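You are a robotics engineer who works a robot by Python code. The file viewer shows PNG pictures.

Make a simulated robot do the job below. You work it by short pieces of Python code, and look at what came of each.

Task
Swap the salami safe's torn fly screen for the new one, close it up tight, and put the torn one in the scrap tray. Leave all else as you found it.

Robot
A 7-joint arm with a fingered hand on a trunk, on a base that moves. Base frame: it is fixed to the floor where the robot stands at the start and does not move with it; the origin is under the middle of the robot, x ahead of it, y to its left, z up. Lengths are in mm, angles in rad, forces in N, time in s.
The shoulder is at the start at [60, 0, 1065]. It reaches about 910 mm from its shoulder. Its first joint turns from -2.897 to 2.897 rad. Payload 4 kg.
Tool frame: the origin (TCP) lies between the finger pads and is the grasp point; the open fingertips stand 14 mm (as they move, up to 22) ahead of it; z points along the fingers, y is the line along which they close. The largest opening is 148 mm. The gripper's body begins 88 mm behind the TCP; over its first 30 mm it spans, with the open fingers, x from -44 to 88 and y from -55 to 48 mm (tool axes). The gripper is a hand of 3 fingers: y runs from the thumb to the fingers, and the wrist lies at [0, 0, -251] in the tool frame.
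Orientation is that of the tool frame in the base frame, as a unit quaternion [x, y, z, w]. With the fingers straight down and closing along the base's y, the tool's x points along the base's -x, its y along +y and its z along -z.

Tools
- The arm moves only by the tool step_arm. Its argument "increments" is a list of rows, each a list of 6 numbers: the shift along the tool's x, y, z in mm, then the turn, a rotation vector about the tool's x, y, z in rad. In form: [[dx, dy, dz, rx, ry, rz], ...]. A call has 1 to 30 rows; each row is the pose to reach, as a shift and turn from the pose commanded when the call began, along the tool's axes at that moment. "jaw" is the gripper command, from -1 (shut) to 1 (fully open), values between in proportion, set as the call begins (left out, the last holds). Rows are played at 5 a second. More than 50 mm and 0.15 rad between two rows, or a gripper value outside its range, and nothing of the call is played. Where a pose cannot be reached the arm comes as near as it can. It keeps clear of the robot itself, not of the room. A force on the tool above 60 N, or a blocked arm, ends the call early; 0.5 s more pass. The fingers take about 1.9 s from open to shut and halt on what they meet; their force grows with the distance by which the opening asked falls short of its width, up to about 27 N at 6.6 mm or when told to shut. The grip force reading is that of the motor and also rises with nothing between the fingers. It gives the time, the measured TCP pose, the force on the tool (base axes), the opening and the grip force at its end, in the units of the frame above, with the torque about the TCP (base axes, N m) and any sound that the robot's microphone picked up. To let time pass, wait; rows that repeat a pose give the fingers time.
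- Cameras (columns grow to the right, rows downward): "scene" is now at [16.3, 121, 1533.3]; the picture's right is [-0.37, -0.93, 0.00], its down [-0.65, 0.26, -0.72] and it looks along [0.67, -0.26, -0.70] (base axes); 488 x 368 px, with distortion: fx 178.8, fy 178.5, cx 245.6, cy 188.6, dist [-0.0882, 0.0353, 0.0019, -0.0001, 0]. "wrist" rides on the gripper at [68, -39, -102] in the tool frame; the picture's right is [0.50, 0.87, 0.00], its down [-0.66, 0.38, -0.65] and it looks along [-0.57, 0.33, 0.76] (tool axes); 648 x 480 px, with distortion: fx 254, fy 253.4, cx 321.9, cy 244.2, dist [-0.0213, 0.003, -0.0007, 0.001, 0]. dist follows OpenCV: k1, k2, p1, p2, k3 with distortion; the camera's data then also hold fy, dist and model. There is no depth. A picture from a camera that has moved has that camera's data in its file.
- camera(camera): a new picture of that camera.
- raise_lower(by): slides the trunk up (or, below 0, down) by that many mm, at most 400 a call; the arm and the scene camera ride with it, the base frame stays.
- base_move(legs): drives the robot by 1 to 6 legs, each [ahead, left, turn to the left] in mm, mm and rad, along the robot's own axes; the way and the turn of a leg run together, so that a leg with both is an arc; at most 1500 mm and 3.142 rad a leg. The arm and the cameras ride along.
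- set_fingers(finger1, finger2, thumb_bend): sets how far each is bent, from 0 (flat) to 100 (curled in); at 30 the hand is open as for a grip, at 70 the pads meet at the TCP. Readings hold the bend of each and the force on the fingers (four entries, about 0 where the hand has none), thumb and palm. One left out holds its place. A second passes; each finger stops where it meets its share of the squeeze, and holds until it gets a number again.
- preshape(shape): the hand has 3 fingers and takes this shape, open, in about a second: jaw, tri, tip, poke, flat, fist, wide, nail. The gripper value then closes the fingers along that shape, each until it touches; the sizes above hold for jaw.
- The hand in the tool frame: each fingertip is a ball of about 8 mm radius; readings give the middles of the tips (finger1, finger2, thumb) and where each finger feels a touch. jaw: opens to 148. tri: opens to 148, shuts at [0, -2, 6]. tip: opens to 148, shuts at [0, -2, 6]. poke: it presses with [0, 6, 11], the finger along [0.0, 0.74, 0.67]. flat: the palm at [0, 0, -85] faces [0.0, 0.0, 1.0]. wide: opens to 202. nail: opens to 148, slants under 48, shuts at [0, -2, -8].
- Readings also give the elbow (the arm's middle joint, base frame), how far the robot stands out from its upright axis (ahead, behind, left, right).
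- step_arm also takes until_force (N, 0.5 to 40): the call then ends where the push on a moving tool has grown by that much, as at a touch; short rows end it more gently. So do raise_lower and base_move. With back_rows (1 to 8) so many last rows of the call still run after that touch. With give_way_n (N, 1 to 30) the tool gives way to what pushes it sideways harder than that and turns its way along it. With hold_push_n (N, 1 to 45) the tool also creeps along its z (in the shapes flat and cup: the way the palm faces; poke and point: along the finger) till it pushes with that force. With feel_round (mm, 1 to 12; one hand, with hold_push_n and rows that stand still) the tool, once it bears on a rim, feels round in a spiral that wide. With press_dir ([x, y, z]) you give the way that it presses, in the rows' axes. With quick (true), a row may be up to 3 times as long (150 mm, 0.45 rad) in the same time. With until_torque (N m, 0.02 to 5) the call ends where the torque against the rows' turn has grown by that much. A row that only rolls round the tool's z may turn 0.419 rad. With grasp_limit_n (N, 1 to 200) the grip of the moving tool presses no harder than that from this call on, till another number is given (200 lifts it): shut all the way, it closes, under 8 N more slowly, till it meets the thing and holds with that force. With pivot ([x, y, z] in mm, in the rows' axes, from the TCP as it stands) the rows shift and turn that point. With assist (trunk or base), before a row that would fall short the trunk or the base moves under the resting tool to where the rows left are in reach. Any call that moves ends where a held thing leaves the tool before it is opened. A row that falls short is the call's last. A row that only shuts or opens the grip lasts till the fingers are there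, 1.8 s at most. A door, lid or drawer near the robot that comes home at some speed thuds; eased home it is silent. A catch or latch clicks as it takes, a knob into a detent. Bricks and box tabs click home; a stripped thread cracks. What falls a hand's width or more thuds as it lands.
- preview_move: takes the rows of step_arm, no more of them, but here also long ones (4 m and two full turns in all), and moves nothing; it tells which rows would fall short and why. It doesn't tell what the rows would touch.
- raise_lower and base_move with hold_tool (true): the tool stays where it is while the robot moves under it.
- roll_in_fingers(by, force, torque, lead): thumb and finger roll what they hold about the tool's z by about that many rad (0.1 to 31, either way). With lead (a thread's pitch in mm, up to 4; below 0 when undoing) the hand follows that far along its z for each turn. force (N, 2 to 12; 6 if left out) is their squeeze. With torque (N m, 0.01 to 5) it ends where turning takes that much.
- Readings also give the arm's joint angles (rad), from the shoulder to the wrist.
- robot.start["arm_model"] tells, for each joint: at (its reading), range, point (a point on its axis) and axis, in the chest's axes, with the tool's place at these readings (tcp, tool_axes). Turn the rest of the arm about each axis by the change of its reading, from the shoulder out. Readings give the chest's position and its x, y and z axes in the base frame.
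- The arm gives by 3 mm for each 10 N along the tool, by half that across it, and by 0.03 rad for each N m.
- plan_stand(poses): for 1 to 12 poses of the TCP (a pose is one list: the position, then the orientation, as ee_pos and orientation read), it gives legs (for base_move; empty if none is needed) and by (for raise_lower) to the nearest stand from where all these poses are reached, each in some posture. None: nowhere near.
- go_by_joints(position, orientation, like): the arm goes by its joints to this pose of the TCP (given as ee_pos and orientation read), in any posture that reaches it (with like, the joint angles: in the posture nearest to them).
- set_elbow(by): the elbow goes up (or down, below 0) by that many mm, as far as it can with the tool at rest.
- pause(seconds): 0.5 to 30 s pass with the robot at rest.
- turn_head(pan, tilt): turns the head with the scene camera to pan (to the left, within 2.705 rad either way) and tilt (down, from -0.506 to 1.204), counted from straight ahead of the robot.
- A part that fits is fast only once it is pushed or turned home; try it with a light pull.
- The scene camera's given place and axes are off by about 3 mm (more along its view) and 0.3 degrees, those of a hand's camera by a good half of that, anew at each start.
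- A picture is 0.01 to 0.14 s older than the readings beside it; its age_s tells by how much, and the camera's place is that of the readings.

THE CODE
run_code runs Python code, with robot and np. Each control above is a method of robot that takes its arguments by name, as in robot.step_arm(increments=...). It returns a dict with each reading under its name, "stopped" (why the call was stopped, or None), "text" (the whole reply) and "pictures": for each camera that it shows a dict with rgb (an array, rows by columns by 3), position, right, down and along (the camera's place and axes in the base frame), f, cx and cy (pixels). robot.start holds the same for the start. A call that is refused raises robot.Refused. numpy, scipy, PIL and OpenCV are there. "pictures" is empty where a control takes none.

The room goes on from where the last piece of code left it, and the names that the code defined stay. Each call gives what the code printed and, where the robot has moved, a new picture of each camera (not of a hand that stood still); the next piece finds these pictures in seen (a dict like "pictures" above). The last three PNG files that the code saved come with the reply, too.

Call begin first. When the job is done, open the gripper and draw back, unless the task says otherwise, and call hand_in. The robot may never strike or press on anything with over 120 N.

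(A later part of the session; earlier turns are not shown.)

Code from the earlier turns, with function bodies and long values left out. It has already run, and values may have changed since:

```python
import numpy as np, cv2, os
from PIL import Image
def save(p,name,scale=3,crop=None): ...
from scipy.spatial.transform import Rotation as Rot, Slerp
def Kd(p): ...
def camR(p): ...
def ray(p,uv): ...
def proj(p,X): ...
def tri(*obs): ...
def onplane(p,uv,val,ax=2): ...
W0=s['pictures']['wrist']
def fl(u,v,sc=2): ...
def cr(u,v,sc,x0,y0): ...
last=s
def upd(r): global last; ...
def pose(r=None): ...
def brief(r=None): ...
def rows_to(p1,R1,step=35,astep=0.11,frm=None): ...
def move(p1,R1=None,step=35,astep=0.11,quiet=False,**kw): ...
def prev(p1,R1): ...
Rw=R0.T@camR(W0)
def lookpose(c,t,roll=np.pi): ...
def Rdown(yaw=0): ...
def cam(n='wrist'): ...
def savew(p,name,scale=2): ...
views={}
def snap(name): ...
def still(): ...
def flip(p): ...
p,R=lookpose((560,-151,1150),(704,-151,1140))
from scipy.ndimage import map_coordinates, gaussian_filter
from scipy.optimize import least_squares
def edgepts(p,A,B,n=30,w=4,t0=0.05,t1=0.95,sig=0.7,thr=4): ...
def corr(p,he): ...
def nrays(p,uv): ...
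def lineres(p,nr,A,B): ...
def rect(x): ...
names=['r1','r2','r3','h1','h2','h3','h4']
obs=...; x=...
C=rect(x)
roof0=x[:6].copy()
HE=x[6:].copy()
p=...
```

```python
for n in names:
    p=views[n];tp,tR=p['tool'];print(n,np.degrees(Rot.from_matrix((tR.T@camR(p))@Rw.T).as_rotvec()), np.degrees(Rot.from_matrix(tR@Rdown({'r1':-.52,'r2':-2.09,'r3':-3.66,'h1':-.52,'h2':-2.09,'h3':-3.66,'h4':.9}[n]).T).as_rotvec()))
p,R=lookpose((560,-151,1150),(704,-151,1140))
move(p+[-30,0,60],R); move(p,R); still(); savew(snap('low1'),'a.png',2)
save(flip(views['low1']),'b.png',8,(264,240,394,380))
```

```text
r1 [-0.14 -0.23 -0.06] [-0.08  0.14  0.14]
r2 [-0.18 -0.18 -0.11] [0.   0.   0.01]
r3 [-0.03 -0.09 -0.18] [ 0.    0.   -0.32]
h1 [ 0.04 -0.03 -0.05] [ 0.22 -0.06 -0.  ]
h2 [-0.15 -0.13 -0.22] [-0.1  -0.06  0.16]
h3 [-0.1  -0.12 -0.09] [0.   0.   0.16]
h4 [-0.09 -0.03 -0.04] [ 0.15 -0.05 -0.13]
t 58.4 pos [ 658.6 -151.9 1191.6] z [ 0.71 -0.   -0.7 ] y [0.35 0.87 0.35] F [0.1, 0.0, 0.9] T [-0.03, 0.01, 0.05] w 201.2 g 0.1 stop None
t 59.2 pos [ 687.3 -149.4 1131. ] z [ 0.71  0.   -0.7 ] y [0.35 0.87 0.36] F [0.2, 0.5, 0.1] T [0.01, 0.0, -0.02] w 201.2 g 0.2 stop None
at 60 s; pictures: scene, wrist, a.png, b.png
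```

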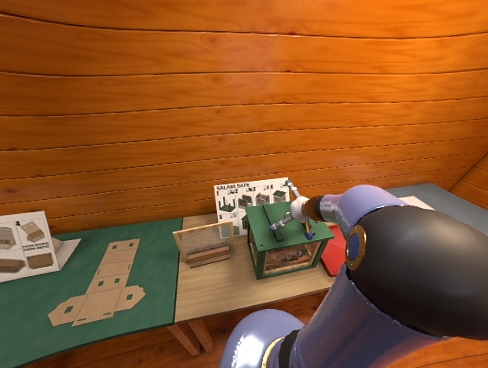

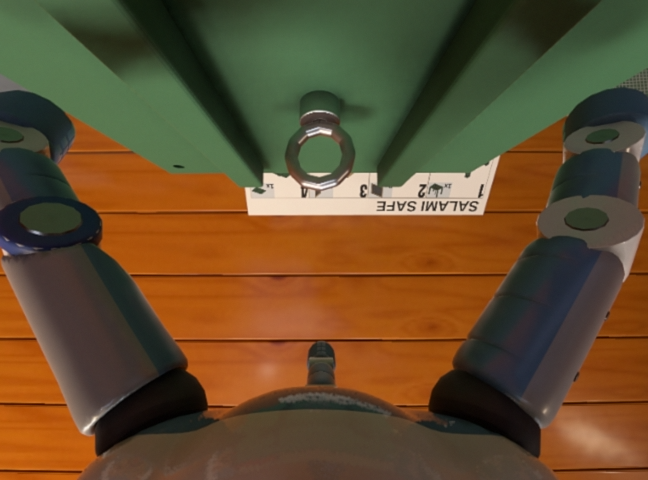

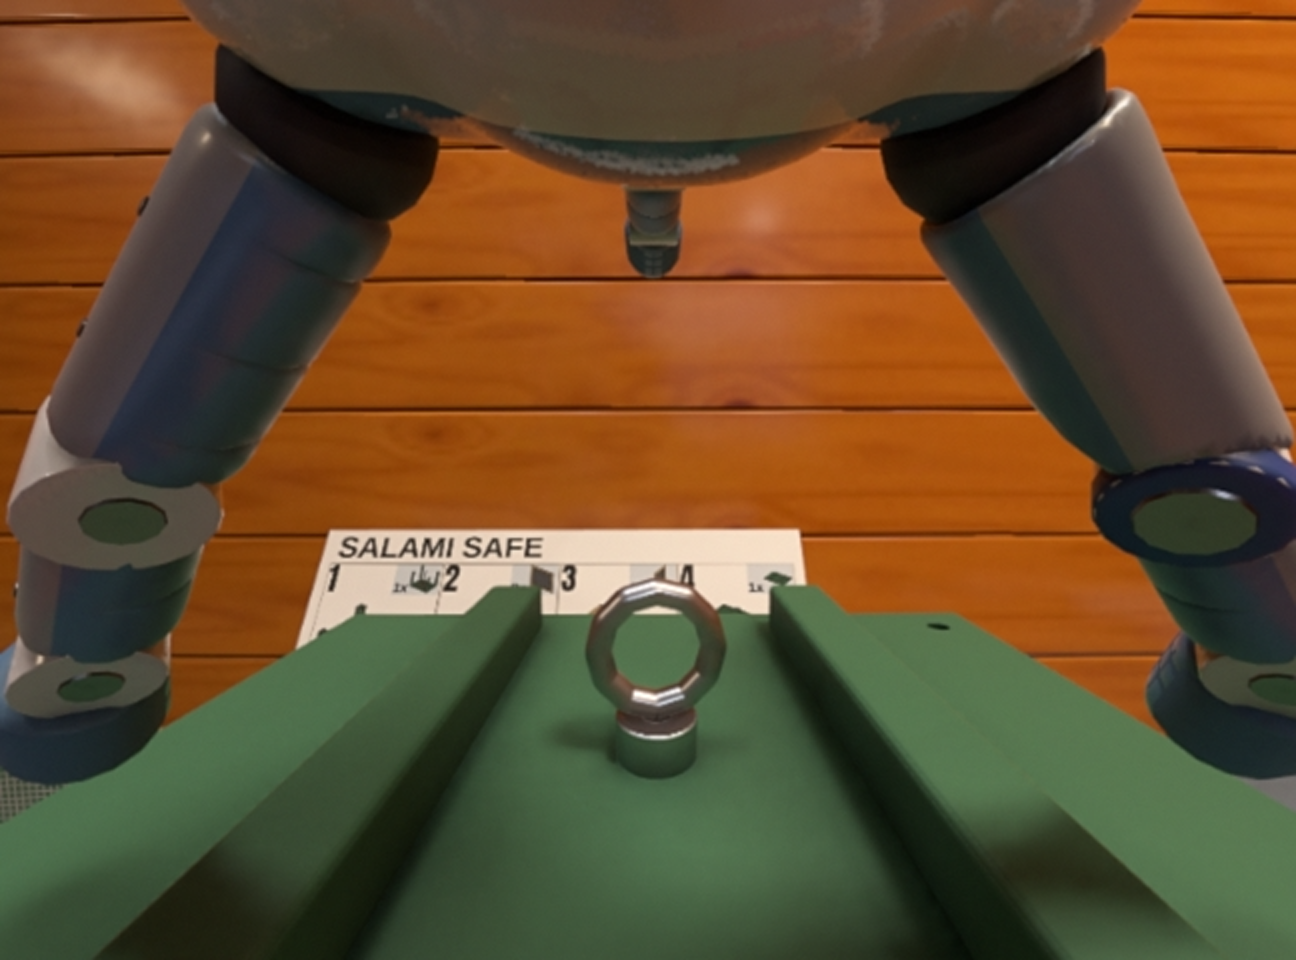

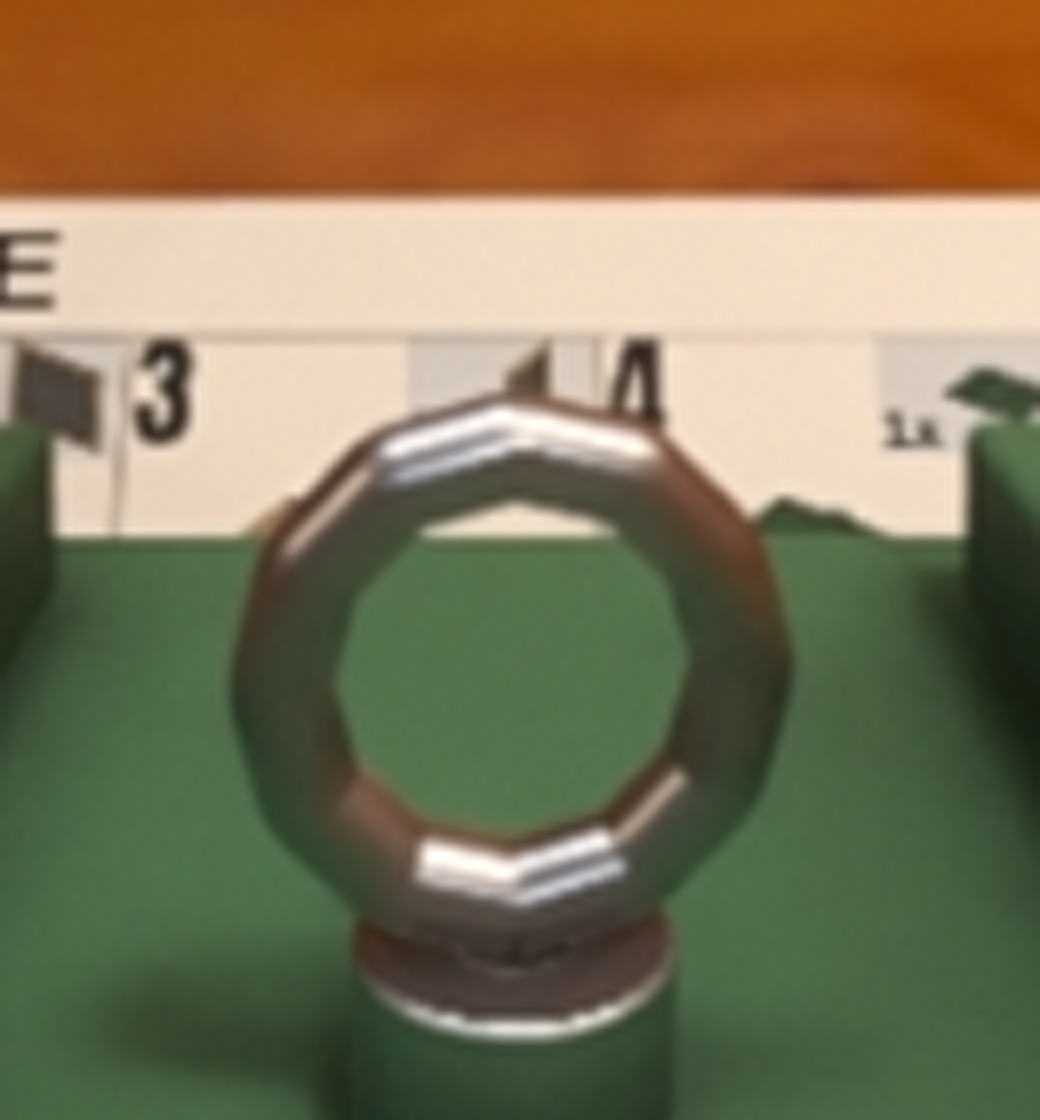

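```python
V=lambda n: corr(views[n],HE)
def flc(u,v,sc,x0,y0):
    a,b=cr(u,v,sc,x0,y0); return (647-a,479-b)
p=V('low1')
for nm,uv in dict(L=(230,685),R=(795,665),Li=(335,680),Ri=(692,665),T=(515,392),Ti=(515,502),Bi=(515,840),cL=(352,945),cR=(678,945)).items():
    print(nm,onplane(p,flc(*uv,8,264,240),703.2,0))
print('collar front bottom',onplane(p,fl(657,777),1052.7,2))
def draw(p,polys,name=None,scale=4,crop=None,flipit=True,col=(255,255,0)):
    im=p['rgb'];H,Wd=im.shape[:2]
    if flipit: im=np.ascontiguousarray(im[::-1,::-1])
    x0,y0,x1,y1=crop or (0,0,Wd,H)
    im=cv2.resize(im[y0:y1,x0:x1],None,fx=scale,fy=scale,interpolation=cv2.INTER_CUBIC)
    for P in polys:
        P=np.array(P,float).reshape(-1,3)
        if len(P)>1 and len(P)<12: P=np.vstack([np.linspace(P[i],P[i+1],12) for i in range(len(P)-1)])
        P=P[((P-p['position'])@camR(p))[:,2]>15]
        if len(P)==0: continue
        uv=proj(p,P)
        if flipit: uv=np.array([Wd-1,H-1])-uv
        uv=np.clip((uv-[x0,y0]+.5)*scale-.5,-9000,9000)
        if len(uv)==1: cv2.drawMarker(im,tuple(int(round(a)) for a in uv[0]),col,cv2.MARKER_CROSS,10,1)
        else: cv2.polylines(im,[np.round(uv*16).astype(np.int32)],False,col,1,cv2.LINE_AA,4)
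    if name: Image.fromarray(im).save(name)
    return im
def circ(c,r,a=(1,0,0),b=(0,1,0)):
    t=np.linspace(0,2*np.pi,40)[:,None];return np.array(c)+r*(np.cos(t)*np.array(a)+np.sin(t)*np.array(b))
def around(p,X,h=45,flipit=True):
    u=proj(p,X)[0]
    H,Wd=p['rgb'].shape[:2]
    if flipit: u=np.array([Wd-1,H-1])-u
    x0=int(np.clip(u[0]-h,0,Wd-2*h));y0=int(np.clip(u[1]-h,0,H-2*h));return (x0,y0,x0+2*h,y0+2*h)
NX,NY=703.2,-149.7
mod=[circ((NX,NY,1052.7),12),circ((NX,NY,1066.7),12),circ((NX,NY,1086),16.5,(0,1,0),(0,0,1))]
ims=[draw(V(n),mod,None,6,around(V(n),(NX,NY,1075),55)) for n in ['low1','r1','r2','r3']]
Image.fromarray(np.vstack([np.hstack(ims[:2]),np.hstack(ims[2:])])).save('a.png')
```

```text
L [ 703.2  -129.07 1085.2 ]
R [ 703.2  -170.31 1086.49]
Li [ 703.2  -136.75 1085.55]
Ri [ 703.2  -162.8  1086.54]
T [ 703.2  -150.04 1106.92]
Ti [ 703.2  -149.98 1098.79]
Bi [ 703.2  -149.81 1073.36]
cL [ 703.2  -137.73 1065.36]
cR [ 703.2  -161.78 1065.25]
collar front bottom [ 693.99 -149.84 1052.7 ]
at 60 s; pictures: a.png
```

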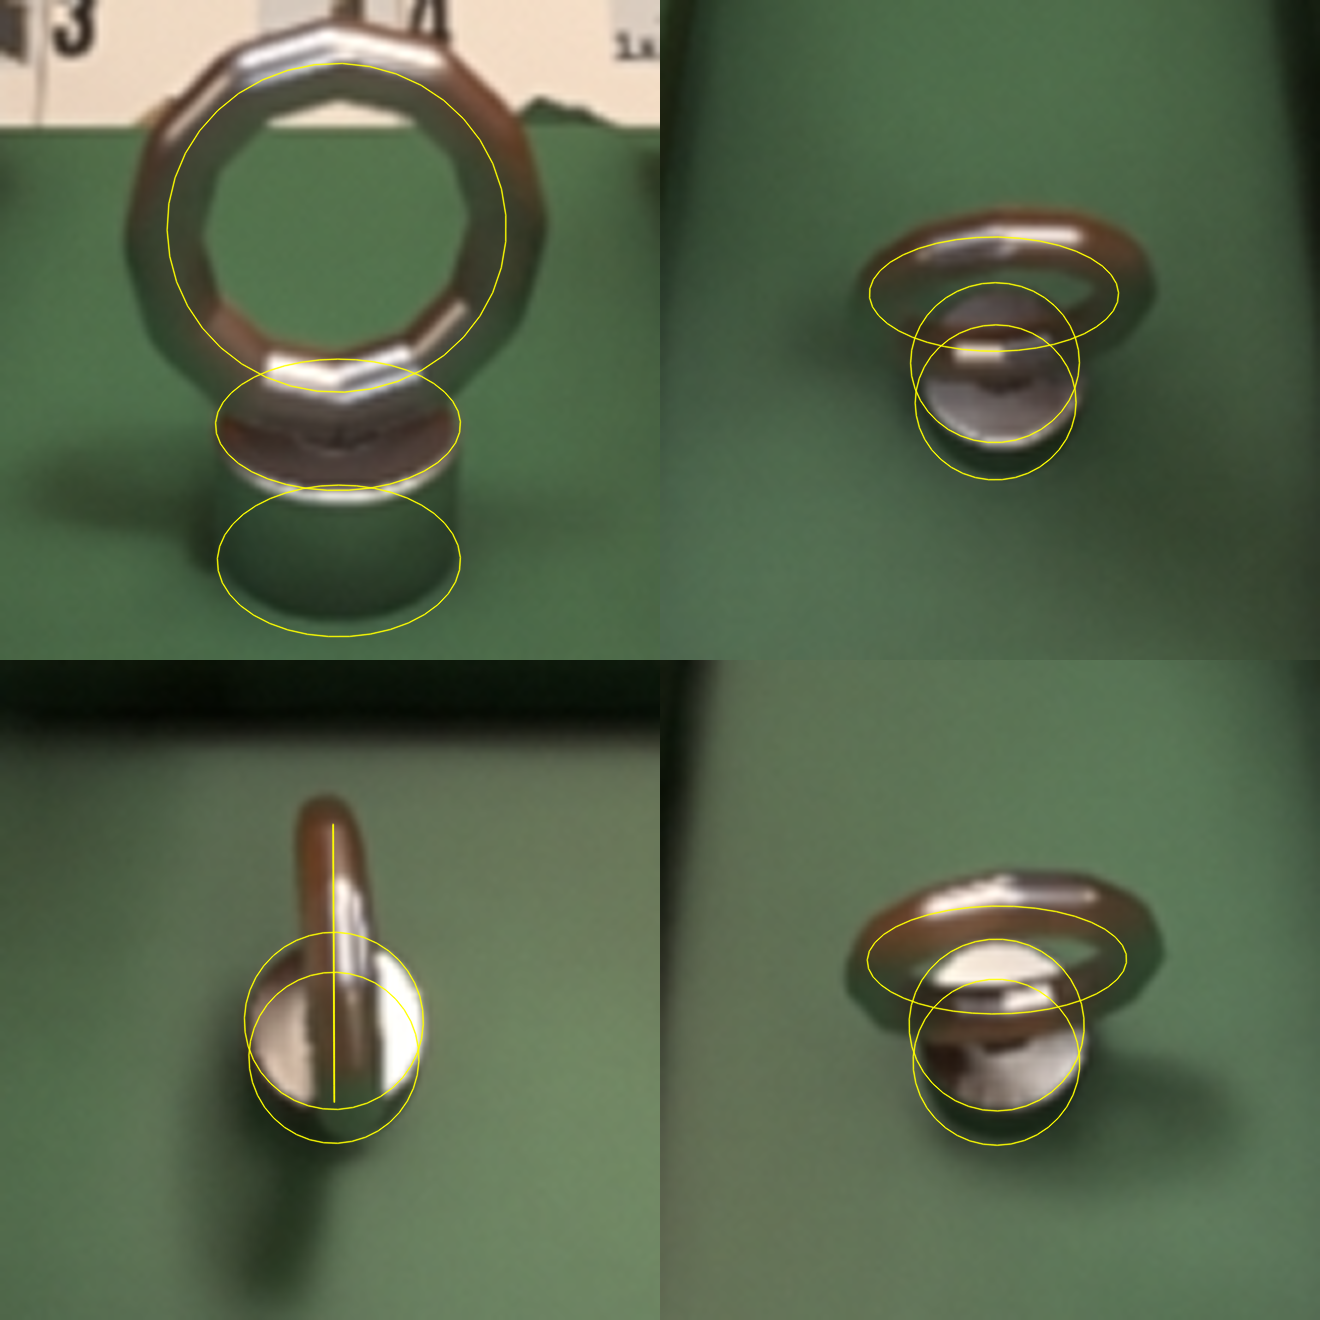

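```python
p,R=pose(); move(p+[-30,0,80],R); move([703,-150,1230],Rdown(-0.52))
Z=[0,0,0,0,0,0]
def jaw(v,n=1,**kw):
    return upd(robot.step_arm(increments=[Z]*n,jaw=float(v),**kw))
ims=[];fk={}
for sh in ['jaw','tip','nail']:
    upd(robot.preshape(shape=sh))
    for v in [1,0.4,0,-0.3,-0.5,-0.7,-0.85,-1]:
        r=jaw(v,2); fk[sh,v]=r
        print(sh,v,r['width'],r['bend'],r['fingertips'],r['grasp_force'])
        if v in(-0.7,-1): ims.append(flip(cam())[100:400,120:520])
Image.fromarray(np.vstack([np.hstack(ims[0::2]),np.hstack(ims[1::2])])).save('a.png')
```

```text
t 60.7 pos [ 659.9 -148.5 1210.7] z [ 0.71  0.   -0.7 ] y [0.35 0.87 0.36] F [0.6, 0.0, 0.2] T [0.05, -0.04, 0.05] w 201.2 g 0.0 stop None
t 62.7 pos [ 702.2 -150.  1231. ] z [-0. -0. -1.] y [ 0.5   0.86 -0.  ] F [-0.5, -1.0, 0.5] T [0.01, 0.0, -0.01] w 201.2 g 0.1 stop None
jaw 1 147.5 [30.0, 30.0, 29.0] [[70.7, 40.8, 6.1], [-71.0, 41.5, 4.7], [0.3, -82.0, 5.4]] 0.1
jaw 0.4 101.6 [42.0, 42.0, 43.0] [[51.5, 29.9, 5.6], [-51.6, 29.4, 5.7], [0.1, -59.3, 6.0]] 0.1
jaw 0 74.2 [50.0, 50.0, 50.0] [[38.8, 22.1, 6.0], [-38.7, 22.1, 5.9], [-0.1, -44.6, 6.8]] 0.1
jaw -0.3 50.1 [56.0, 56.0, 56.0] [[28.3, 17.4, 5.6], [-29.6, 17.8, 6.0], [0.3, -32.7, 5.5]] 0.0
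jaw -0.5 36.1 [60.0, 60.0, 60.0] [[21.4, 12.7, 6.0], [-22.2, 12.6, 5.6], [0.3, -25.8, 5.8]] 0.0
jaw -0.7 21.8 [65.0, 65.0, 64.0] [[15.1, 8.4, 4.8], [-15.2, 8.9, 5.2], [0.0, -18.5, 5.2]] 0.1
jaw -0.85 10.8 [68.0, 67.0, 67.0] [[11.1, 6.1, 6.0], [-11.8, 6.1, 4.8], [-0.3, -13.1, 6.4]] 0.0
jaw -1 0.1 [71.0, 71.0, 70.0] [[4.6, 3.2, 4.3], [-5.9, 3.3, 4.8], [1.0, -5.0, 5.9]] 27.0
tip 1 147.2 [30.0, 30.0, 31.0] [[71.4, 40.3, 5.7], [-71.5, 40.4, 5.9], [0.3, -82.7, 5.5]] 0.0
tip 0.4 99.3 [42.0, 42.0, 43.0] [[51.0, 29.7, 5.9], [-51.0, 29.4, 5.6], [-0.2, -58.5, 6.0]] 0.0
tip 0 73.3 [50.0, 50.0, 50.0] [[39.0, 22.6, 6.3], [-38.5, 21.4, 5.9], [0.5, -45.4, 6.2]] 0.2
tip -0.3 51.3 [56.0, 56.0, 56.0] [[29.2, 16.7, 6.3], [-28.4, 16.7, 6.8], [-0.1, -33.1, 5.9]] 0.1
tip -0.5 37.8 [61.0, 61.0, 60.0] [[21.8, 13.4, 5.1], [-22.2, 12.8, 4.4], [0.5, -25.8, 6.3]] 0.1
tip -0.7 21.8 [65.0, 65.0, 64.0] [[15.2, 9.1, 5.0], [-15.1, 8.9, 4.5], [0.5, -19.6, 5.7]] 0.1
tip -0.85 10.3 [67.0, 67.0, 67.0] [[12.0, 6.4, 6.1], [-12.1, 6.2, 6.6], [0.1, -12.3, 5.7]] 0.1
tip -1 0.2 [71.0, 71.0, 70.0] [[4.8, 5.0, 5.3], [-5.4, 3.5, 6.0], [0.1, -4.8, 5.7]] 27.1
nail 1 147.6 [30.0, 30.0, 30.0] [[70.5, 40.4, 5.1], [-70.2, 41.7, 5.6], [-0.1, -81.8, 6.7]] 0.0
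nail 0.4 101.3 [42.0, 42.0, 43.0] [[50.3, 29.5, 6.0], [-50.7, 28.8, 6.6], [0.4, -59.4, 5.7]] 0.1
nail 0 73.1 [50.0, 50.0, 50.0] [[38.3, 21.5, 5.6], [-38.6, 22.0, 6.5], [0.2, -45.2, 7.0]] 0.0
nail -0.3 51.0 [59.0, 59.0, 49.0] [[29.1, 17.2, -6.3], [-29.2, 16.6, -6.3], [0.4, -34.0, -5.2]] 0.1
nail -0.5 36.5 [64.0, 65.0, 53.0] [[22.9, 13.7, -8.6], [-21.8, 13.1, -7.8], [0.8, -25.9, -8.1]] 0.1
nail -0.7 21.1 [70.0, 70.0, 57.0] [[16.0, 10.7, -7.3], [-16.3, 10.3, -8.2], [-0.3, -18.9, -7.8]] 0.1
nail -0.85 9.2 [73.0, 74.0, 61.0] [[10.2, 4.8, -9.5], [-10.5, 5.4, -9.0], [-0.3, -11.9, -9.0]] 0.0
nail -1 0.2 [75.0, 75.0, 84.0] [[5.4, 3.8, -8.9], [-6.1, 2.7, -8.8], [0.0, -5.4, -9.0]] 27.3
at 95 s; pictures: scene, wrist, a.png
```

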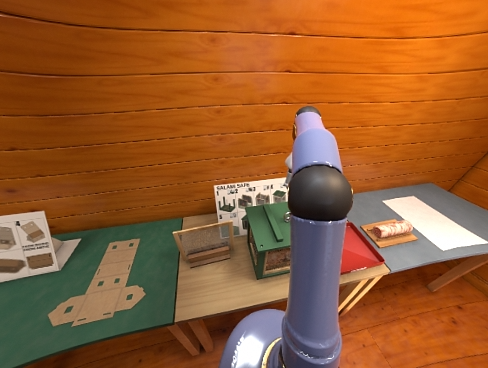

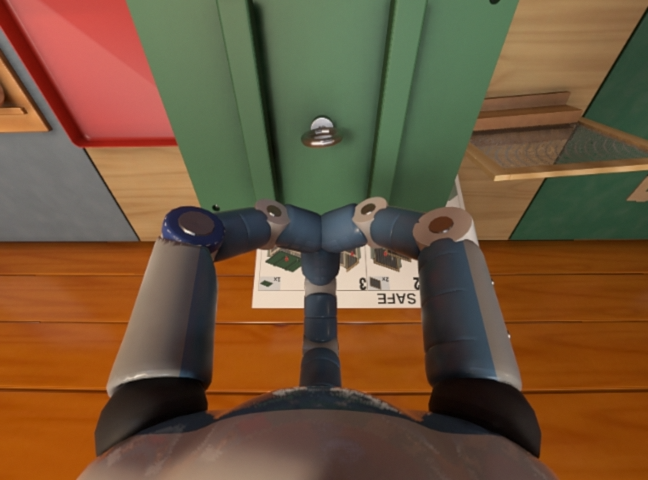

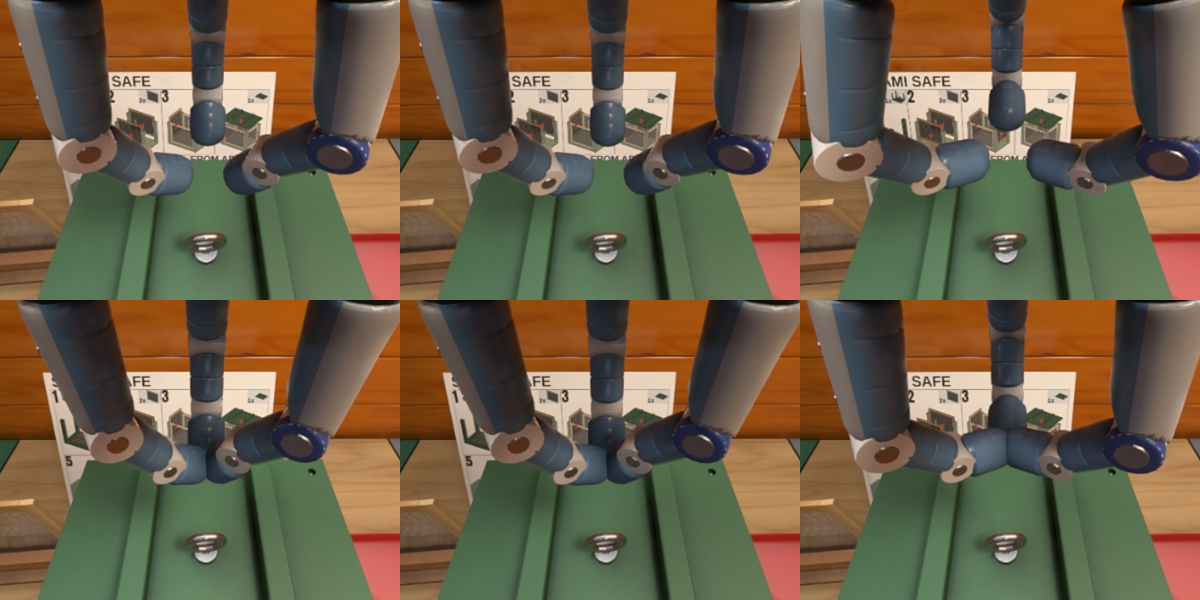

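```python
Rrel=np.mean([views[n]['tool'][1].T@camR(views[n]) for n in names],0);u_,_,vt=np.linalg.svd(Rrel);Rrel=u_@vt
Crel=np.mean([views[n]['tool'][1].T@(views[n]['position']-views[n]['tool'][0]) for n in names],0)
print(Crel)
def toolcam(p):
    q=dict(p);q['position']=Crel;q['right'],q['down'],q['along']=Rrel.T;return corr(q,HE)
T=toolcam(views['r1'])
def tp_(u,v,xp): return onplane(T,(647-u,479-v),xp,0)
print('jaw -0.7',tp_(460,253,11),tp_(378,273,9))
print('jaw -1',tp_(120+300,100+141,11),tp_(120+233,100+162,9))
print('nail -0.7',tp_(120+368,100+158,11),tp_(120+285,100+181,9))
print('jaw 1', onplane(T,(122,215),11,0),onplane(T,(137,152),9,0))
print('wide', onplane(T,(50,217),11,0),onplane(T,(5,135),9,0))
upd(robot.preshape(shape='jaw'));jaw(-0.68,2)
upd(robot.turn_head(pan=-0.35,tilt=0.6))
p=cam();T=toolcam(p)
tips=last['fingertips']
def ball(p,c,r):
    v=np.array(c)-p['position'];v/=np.linalg.norm(v);a=np.cross(v,[0,0,1.]);a/=np.linalg.norm(a);return circ(c,r,a,np.cross(v,a))
draw(T,[ball(T,t,8) for t in tips],'a.png',4,(160,160,500,330))
```

```text
[  67.63  -38.78 -102.66]
jaw -0.7 [ 11.   -51.96 -43.41] [  9.   -30.43 -13.19]
jaw -1 [ 11.   -40.48 -42.07] [  9.   -19.02 -13.04]
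nail -0.7 [ 11.   -58.69 -45.51] [  9.   -41.3  -15.83]
jaw 1 [ 11.   -66.55 -48.21] [  9.   -78.85 -16.13]
wide [ 11.   -76.87 -56.39] [   9.   -102.33  -33.89]
at 100 s; pictures: scene, wrist, a.png
```

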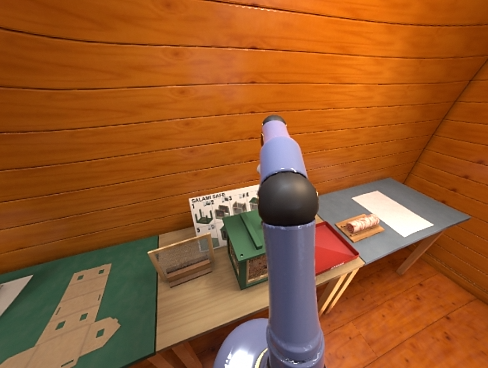

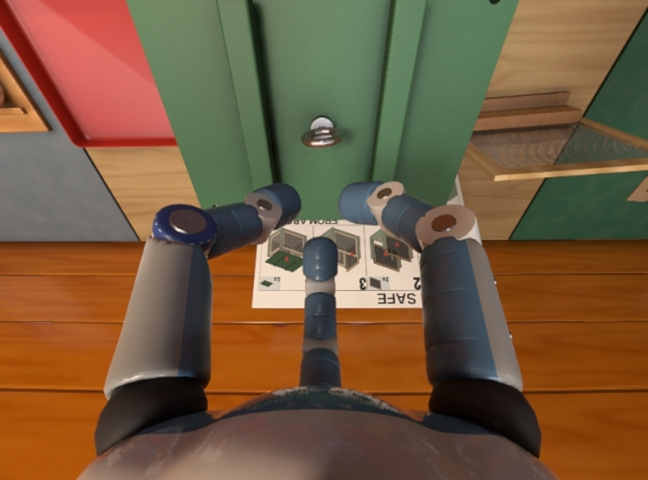

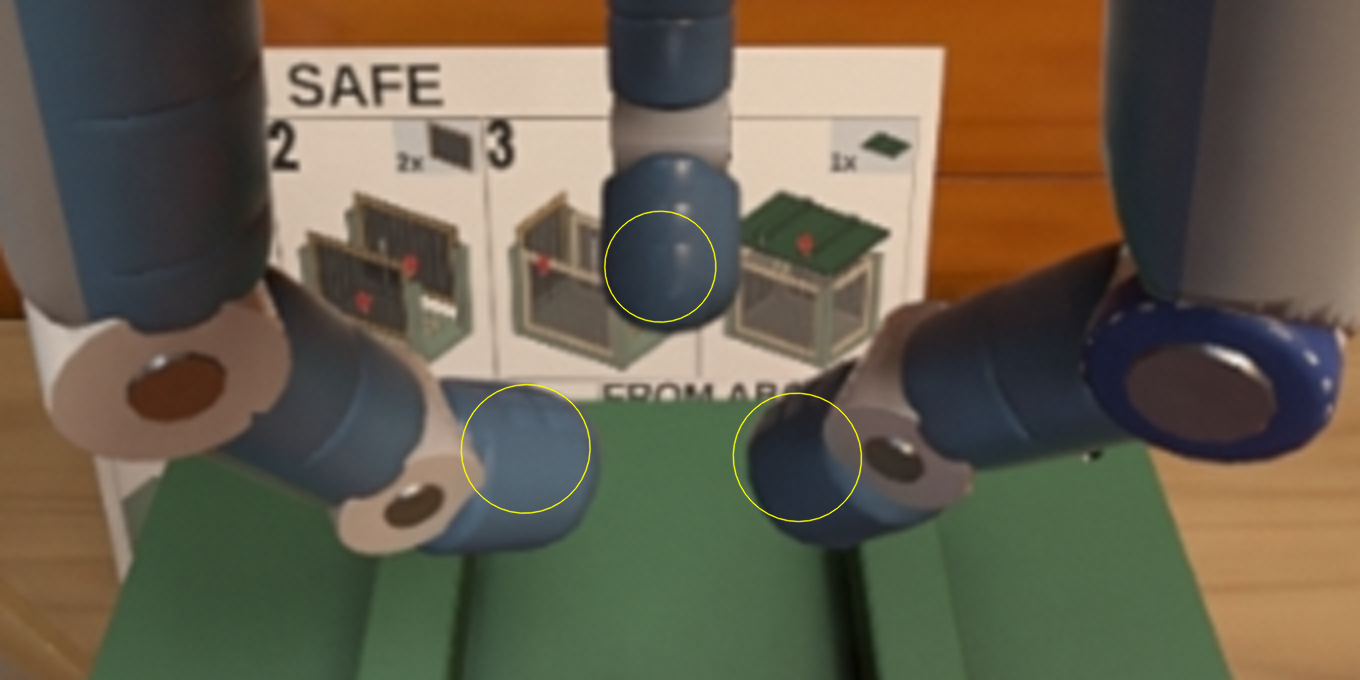

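```python
def yawof(R=None):
    R=pose()[1] if R is None else R
    return np.arctan2(-R[1,0],-R[0,0])
def settle(p1,R1,n=3,tol=0.6,atol=0.004,quiet=False):
    for i in range(n):
        still();p,R=pose()
        e=np.array(p1)-p;a=Rot.from_matrix(R.T@R1).as_rotvec()
        if np.linalg.norm(e)<tol and np.linalg.norm(a)<atol: break
        upd(robot.step_arm(increments=rows_to(p1,R1)))
    if not quiet: brief()
def rel(d=(0,0,0),rv=(0,0,0),n=1,hold=0,**kw):
    # world-frame shift and turn, relative to the commanded pose
    R=pose()[1];d=R.T@np.array(d,float);rv=R.T@np.array(rv,float)
    rows=[list(map(float,np.r_[d*k/n,rv*k/n])) for k in range(1,n+1)];rows+=[rows[-1]]*hold
    return upd(robot.step_arm(increments=rows,**kw))
jaw(-0.3)
settle([NX,NY,1150],Rdown(-0.436))
for k in range(4):
    rel(rv=(0,0,-np.pi/3),n=8);still();print(pose()[0],np.degrees(yawof()),pose()[1][:,2]*57.3,last['joint angles'],last['wrist_force'],last['wrist_torque'])
```

```text
t 104.2 pos [ 703.7 -149.7 1147.8] z [-0. -0. -1.] y [ 0.43  0.9  -0.  ] F [-0.5, -0.3, 0.5] T [-0.02, -0.01, -0.03] w 53.0 g 0.0 stop None
[ 702.3 -149.8 1148.5] -85.21847770260342 [ -0.33   0.15 -57.3 ] [-0.079, 0.407, -0.548, 1.482, 0.215, 1.319, -0.571] [0.1, -0.2, -0.2] [-0.02, 0.0, 0.02]
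[ 700.9 -149.  1148.4] -145.3410348765877 [ -0.06   0.58 -57.3 ] [-0.22, 0.449, -0.759, 1.487, 0.319, 1.337, 0.4] [-0.2, -0.1, 0.0] [-0.03, 0.03, 0.02]
[ 700.3 -148.9 1149.3] 154.70577132356553 [  0.35   0.51 -57.3 ] [-0.342, 0.501, -0.958, 1.496, 0.426, 1.358, 1.361] [0.4, -0.3, -0.4] [-0.01, -0.01, -0.01]
[ 702.1 -148.9 1150. ] 94.45709495829607 [  0.65  -0.14 -57.3 ] [-0.469, 0.614, -1.208, 1.503, 0.583, 1.412, 2.295] [-0.1, 0.7, -0.7] [-0.03, 0.02, -0.02]
at 114 s; pictures: scene, wrist
```

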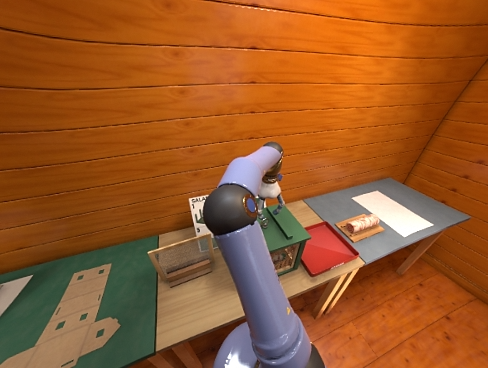

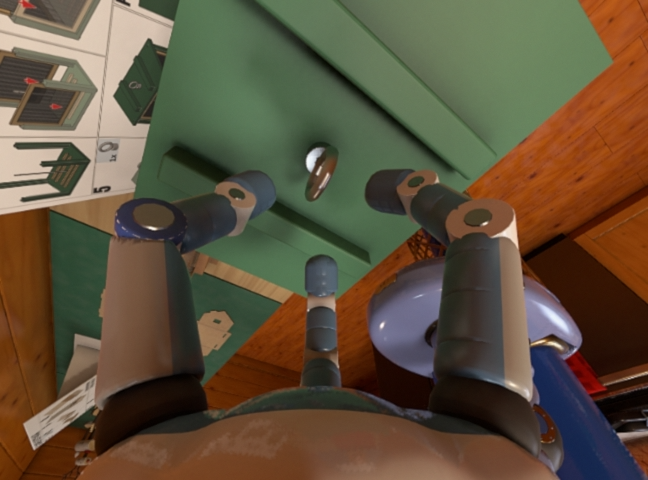

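```python
settle([NX,NY,1150],Rdown(np.radians(95)),n=2)
for ax in range(3):
    out=[];c=0
    for d in [1,1,1,1,-1,-1,-1,-1,-1,-1,1,1]:
        v=np.zeros(3);v[ax]=d;c+=d
        rel(v);out.append((c,pose()[0][ax]-c))
    print(ax,' '.join('%d:%.1f'%o for o in out))
brief()
```

```text
t 116.5 pos [ 702.4 -149.9 1148. ] z [-0.01 -0.   -1.  ] y [-1.   -0.09  0.01] F [-0.1, -0.6, 0.9] T [0.01, 0.0, 0.0] w 53.0 g 0.1 stop None
0 1:703.2 2:704.0 3:703.5 4:703.4 3:702.2 2:703.4 1:704.0 0:701.8 -1:703.2 -2:703.0 -1:703.1 0:701.7
1 1:-151.9 2:-151.2 3:-152.2 4:-150.7 3:-149.7 2:-149.7 1:-149.6 0:-149.9 -1:-149.6 -2:-148.6 -1:-149.6 0:-148.0
2 1:1149.7 2:1149.1 3:1148.7 4:1149.5 3:1150.2 2:1148.5 1:1148.5 0:1148.5 -1:1149.4 -2:1149.5 -1:1148.1 0:1148.3
t 133.1 pos [ 704.  -149.8 1148.3] z [-0.01 -0.   -1.  ] y [-1.   -0.09  0.01] F [-0.3, 0.5, 0.5] T [0.01, -0.01, 0.0] w 53.0 g 0.0 stop None
at 133 s; pictures: scene, wrist
```

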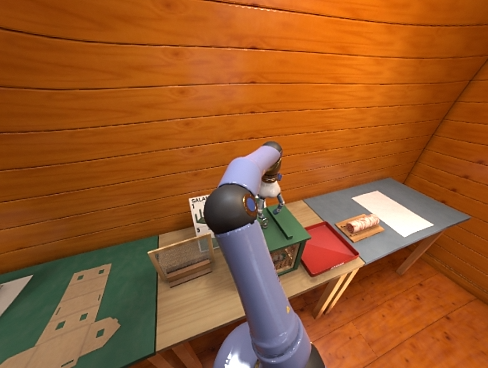

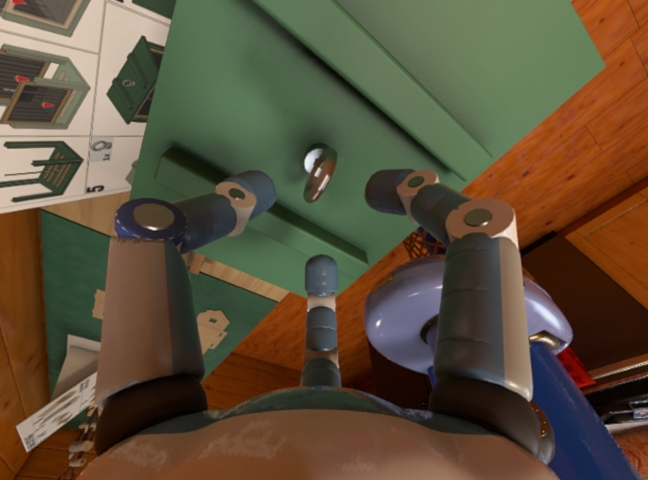

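```python
class Cmd: pass
c_=Cmd();c_.p,c_.R=pose()
def sync():
    c_.p,c_.R=pose()
log=[]
def go(p1=None,R1=None,step=35,astep=0.11,hold=0,quiet=False,**kw):
    p1=c_.p.copy() if p1 is None else np.array(p1,float);R1=c_.R.copy() if R1 is None else R1
    while True:
        rows=rows_to(p1,R1,step,astep,(c_.p,c_.R));done=len(rows)<=30-hold
        rows=rows[:30-hold]+([rows[-1]]*hold if done else [])
        r=upd(robot.step_arm(increments=rows,**kw))
        if r['stopped'] or 'give_way_n' in kw or 'hold_push_n' in kw: sync();break
        c_.p=c_.p+c_.R@np.array(rows[-1][:3]);c_.R=c_.R@Rot.from_rotvec(rows[-1][3:]).as_matrix()
        p,R=pose();log.append((p-c_.p,Rot.from_matrix(R@c_.R.T).as_rotvec()))
        if done: break
    if not quiet: brief(r)
    return r
def by(d,**kw): return go(c_.p+np.array(d,float),None,**kw)
def rebias(n):
    e=np.mean([l[0] for l in log[-n:]],0);a=np.mean([l[1] for l in log[-n:]],0)
    c_.p=c_.p+e;c_.R=Rot.from_rotvec(a).as_matrix()@c_.R;print('bias',e,np.degrees(a));log.clear()
P0=c_.p.copy()
for d in [(5,0,0),(-5,0,0),(0,5,0),(0,-5,0),(0,0,5),(0,0,-5),(0,0,0),(0,0,1),(0,0,2),(0,0,3)]:
    r=go(P0+d,quiet=True);w=r['pictures'].get('wrist')
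    Rt=camR(w)@Rrel.T;pt=w['position']-Rt@Crel
    print(d,log[-1][0],np.degrees(log[-1][1]),'cam',pt-c_.p,np.degrees(Rot.from_matrix(Rt@c_.R.T).as_rotvec()))
rebias(10)
```

```text
Traceback (most recent call last):
  File "code22", line 26, in <module>
    Rt=camR(w)@Rrel.T;pt=w['position']-Rt@Crel
       ~~~~^^^
  File "code2", line 7, in camR
    M=np.array([p['right'],p['down'],p['along']],float).T
                ~^^^^^^^^^
TypeError: 'NoneType' object is not subscriptable
at 134 s; pictures: scene, wrist
```

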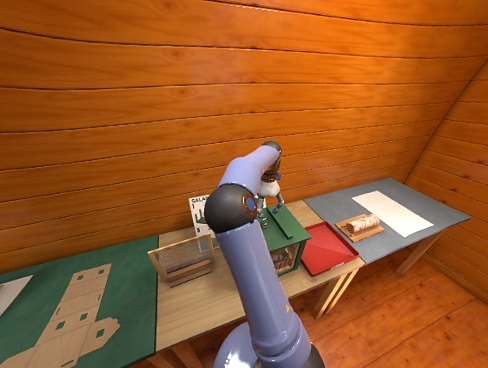

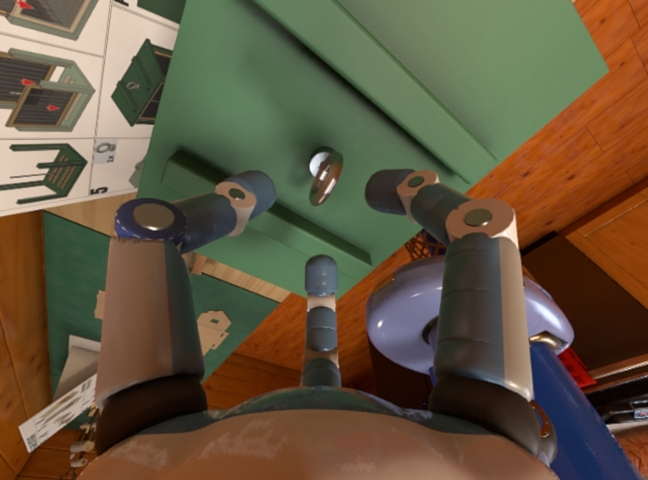

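```python
for d in [(-5,0,0),(0,5,0),(0,-5,0),(0,0,5),(0,0,-5),(0,0,0),(0,0,1),(0,0,2),(0,0,3),(0,1,3),(0,2,3),(0,3,3)]:
    r=go(P0+d,quiet=True);w=cam()
    Rt=camR(w)@Rrel.T;pt=w['position']-Rt@Crel
    print(d,log[-1][0],np.degrees(log[-1][1]),'cam',pt-c_.p,np.degrees(Rot.from_matrix(Rt@c_.R.T).as_rotvec()))
rebias(12)
```

```text
(-5, 0, 0) [-2.  -1.3  0.7] [0.   0.   0.08] cam [-2.28 -0.99  0.89] [0.07 0.06 0.2 ]
(0, 5, 0) [-1.1 -2.   2. ] [-0.01  0.16 -0.  ] cam [-1.48 -2.    0.02] [-0.05  0.14  0.08]
(0, -5, 0) [-3.1 -1.8  0. ] [-0.01  0.16 -0.  ] cam [-2.53 -2.47  1.59] [0.08 0.06 0.08]
(0, 0, 5) [-3.7 -0.8 -0.1] [-0.01  0.16 -0.  ] cam [-3.24 -1.8   0.16] [0.01 0.12 0.07]
(0, 0, -5) [-3.  -2.4  2.3] [-0.01  0.16 -0.  ] cam [-3.1  -2.82  1.78] [0.02 0.13 0.11]
(0, 0, 0) [-0.3  0.6  2.1] [-0.01  0.16 -0.  ] cam [-1.78 -2.3   1.93] [-0.    0.1   0.04]
(0, 0, 1) [-0.3  0.5  1. ] [-0.01  0.16 -0.  ] cam [-1.71 -2.25  0.88] [0.02 0.12 0.04]
(0, 0, 2) [-1.3 -2.2  0.1] [-0.01  0.16 -0.  ] cam [-1.21  0.11  0.41] [0.   0.07 0.04]
(0, 0, 3) [-2.6 -0.6 -0.1] [-0.01  0.16 -0.  ] cam [-1.44  0.12  1.39] [ 0.03  0.12 -0.02]
(0, 1, 3) [-2.2 -1.2 -0.4] [-0.01  0.16 -0.  ] cam [-1.06 -0.79  0.61] [-0.03  0.11  0.1 ]
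(0, 2, 3) [-1.4 -0.4 -0.5] [-0.01  0.16 -0.  ] cam [-1.87 -1.22  1.  ] [0.03 0.15 0.14]
(0, 3, 3) [-1.4 -1.5 -0.5] [-0.01  0.16 -0.  ] cam [-1.88 -2.23  1.01] [0.03 0.15 0.15]
bias [-1.87 -1.09  0.55] [-0.01  0.15  0.01]
at 140 s; pictures: scene, wrist
```

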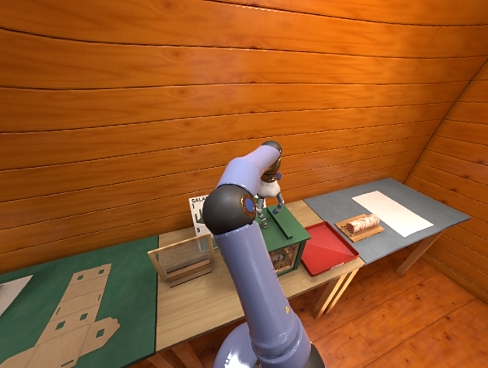

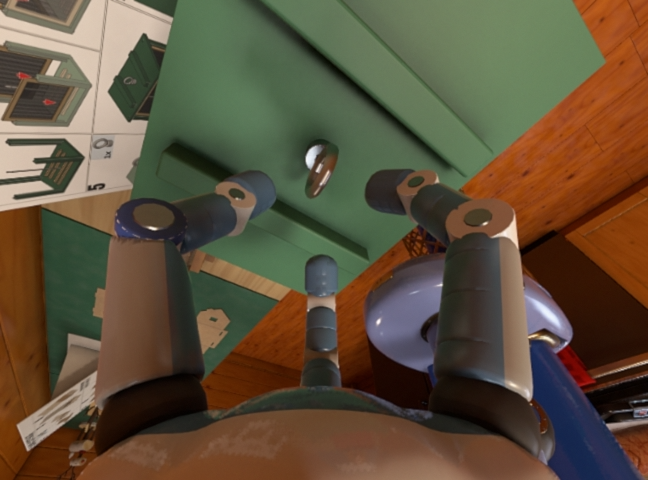

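```python
def toolcam(p,he=None):
    q=dict(p);q['position']=Crel;q['right'],q['down'],q['along']=Rrel.T;return corr(q,HE if he is None else he)
# centre of finger 2 in the picture, at two depths
def f2c(p,v,lo=295,hi=347):
    row=gaussian_filter(p['rgb'].astype(float),(1.5,0.6,0))[v];g=np.linalg.norm(row[2:]-row[:-2],axis=1);us=np.arange(1,len(row)-1)
    out=[]
    for a,b in[(lo,318),(324,hi)]:
        m=(us>=a)&(us<=b);i=np.argmax(g*m);w=np.maximum(g[i-2:i+3]-g[i]*.5,0);out.append(us[i-2:i+3]@w/w.sum())
    return np.mean(out),out
for n in ['low1','h1','r1']: print(n,f2c(views[n],352),f2c(views[n],357))
print(f2c(W0,315),f2c(W0,348),f2c(seen['wrist'],275),f2c(seen['wrist'],325))
vn=names+['low1']
C=rect(roof0)
for e in (1,2,3):
    p=V('low1');pts=edgepts(p,C[e],C[(e+1)%4],w=3,thr=10,t0=0.6 if e==1 else 0.02,t1=0.15 if e==2 else (0.98 if e==1 else 0.3),n=10)
    if len(pts)>3: obs.append(('low1',e,nrays(p,pts)))
def fromzoom(n,u,v,ox,oy):
    x0,y0,_,_=around(V(n),(NX,NY,1075),55);return flc(u-ox,v-oy,6,x0,y0)
col=[('low1',fromzoom('low1',337,438,0,0)),('r1',fromzoom('r1',1001,369,660,0)),('r2',fromzoom('r2',338,1027,0,660)),('r3',fromzoom('r3',1002,1026,660,660))]
```

```text
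low1 (np.float64(320.8936995312431), [np.float64(308.07700418048205), np.float64(333.71039488200415)]) (np.float64(320.7725292991901), [np.float64(307.0309476951485), np.float64(334.51411090323177)])
h1 (np.float64(320.83702606410657), [np.float64(308.0501148356445), np.float64(333.6239372925687)]) (np.float64(320.7870524788237), [np.float64(307.0818363174695), np.float64(334.4922686401779)])
r1 (np.float64(320.8592551278981), [np.float64(308.06262246491383), np.float64(333.65588779088233)]) (np.float64(320.8283543933601), [np.float64(307.0112546600414), np.float64(334.64545412667877)])
(np.float64(320.3559490271043), [np.float64(306.47406504063144), np.float64(334.23783301357713)]) (np.float64(320.02672493372216), [np.float64(306.01983471230216), np.float64(334.0336151551422)]) (np.float64(320.5175400561758), [np.float64(304.45685138948966), np.float64(336.57822872286187)]) (np.float64(320.995943219429), [np.float64(305.6504491893159), np.float64(336.3414372495421)])
at 140 s; pictures: none, as the robot has not moved
```

```python
sym=[((320.8,355),190),((320.35,315),180),((320.0,348),150),((320.5,275),145),((317.2,430),45)]
nsym=np.array([0.5,0.866,0])
def vw(n,x):
    q=corr(views[n],x[6:12]);i=vn.index(n);q['position']=q['position']+x[12+3*i:15+3*i];return q
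def res2(x):
    C=rect(x);ps={n:vw(n,x) for n in vn}
    r=[lineres(ps[n],nr,C[e],C[(e+1)%4])/0.3/np.sqrt(len(nr)/4) for n,e,nr in obs]
    r+=[x[6:9]/1.7,x[9:12]/0.004,x[12:]/0.7]
    r+=[(proj(ps[n],[x[0],x[1],x[2]+12.5])[0]-uv)/0.5 for n,uv in col]
    T=toolcam(views['r1'],x[6:12])
    for uv,d in sym:
        o,v=ray(T,uv);r.append([(o+v*d)@nsym/0.3])
    return np.concatenate(r)
o=least_squares(res2,np.r_[roof0,HE,np.zeros(3*len(vn))],loss='soft_l1');x=o.x
print(x[:6],np.degrees(x[3]),x[6:9],np.degrees(x[9:12]),o.cost,len(o.fun));print(x[12:].reshape(-1,3))
print(np.sqrt(np.diag(np.linalg.inv(o.jac.T@o.jac)))[:9]);print(o.fun[-13:])
roof0=x[:6].copy();HE=x[6:12].copy();NX,NY=roof0[:2]
T=toolcam(views['r1'])
```

```text
[ 703.18 -149.5  1053.09    0.    240.01  319.44] 0.022607257678135744 [ 0.74  0.16 -1.03] [0.06 0.04 0.1 ] 33.15678207581895 670
[[-0.57  0.51  0.35]
 [-0.35  0.17 -0.39]
 [ 0.59  0.05 -0.15]
 [ 2.02  0.37  0.09]
 [-0.13 -0.23  0.6 ]
 [-0.8  -0.36  0.06]
 [ 0.22 -0.06  0.21]
 [ 0.09 -0.43 -1.51]]
[0.37 0.31 1.73 0.   1.38 1.92 0.36 1.01 1.26]
[-0.21  4.88  0.16  1.64  1.1   1.07  0.36  0.65  0.06 -0.69 -0.72  0.46  0.73]
at 140 s; pictures: none, as the robot has not moved
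```

```python
D=np.radians
go([NX,NY,1130],Rdown(D(95)),jaw=-0.35)
go([NX,NY,1085],step=10)
p=snap('n1');p=V('n1')
draw(p,[circ((NX,NY,1053),12),circ((NX,NY,1065.5),12)],'a.png',5,(200,180,450,350))
```

```text
t 140.3 pos [ 704.8 -149.9 1128.5] z [ 0.  0. -1.] y [-1.   -0.09 -0.  ] F [0.0, -0.1, 0.5] T [0.01, 0.0, 0.01] w 43.4 g 0.1 stop None
t 141.7 pos [ 703.9 -147.2 1084. ] z [ 0.  0. -1.] y [-1.   -0.09 -0.  ] F [-0.4, -1.0, 1.0] T [0.02, -0.01, 0.0] w 48.1 g 0.1 stop None
at 142 s; pictures: scene, wrist, a.png
```

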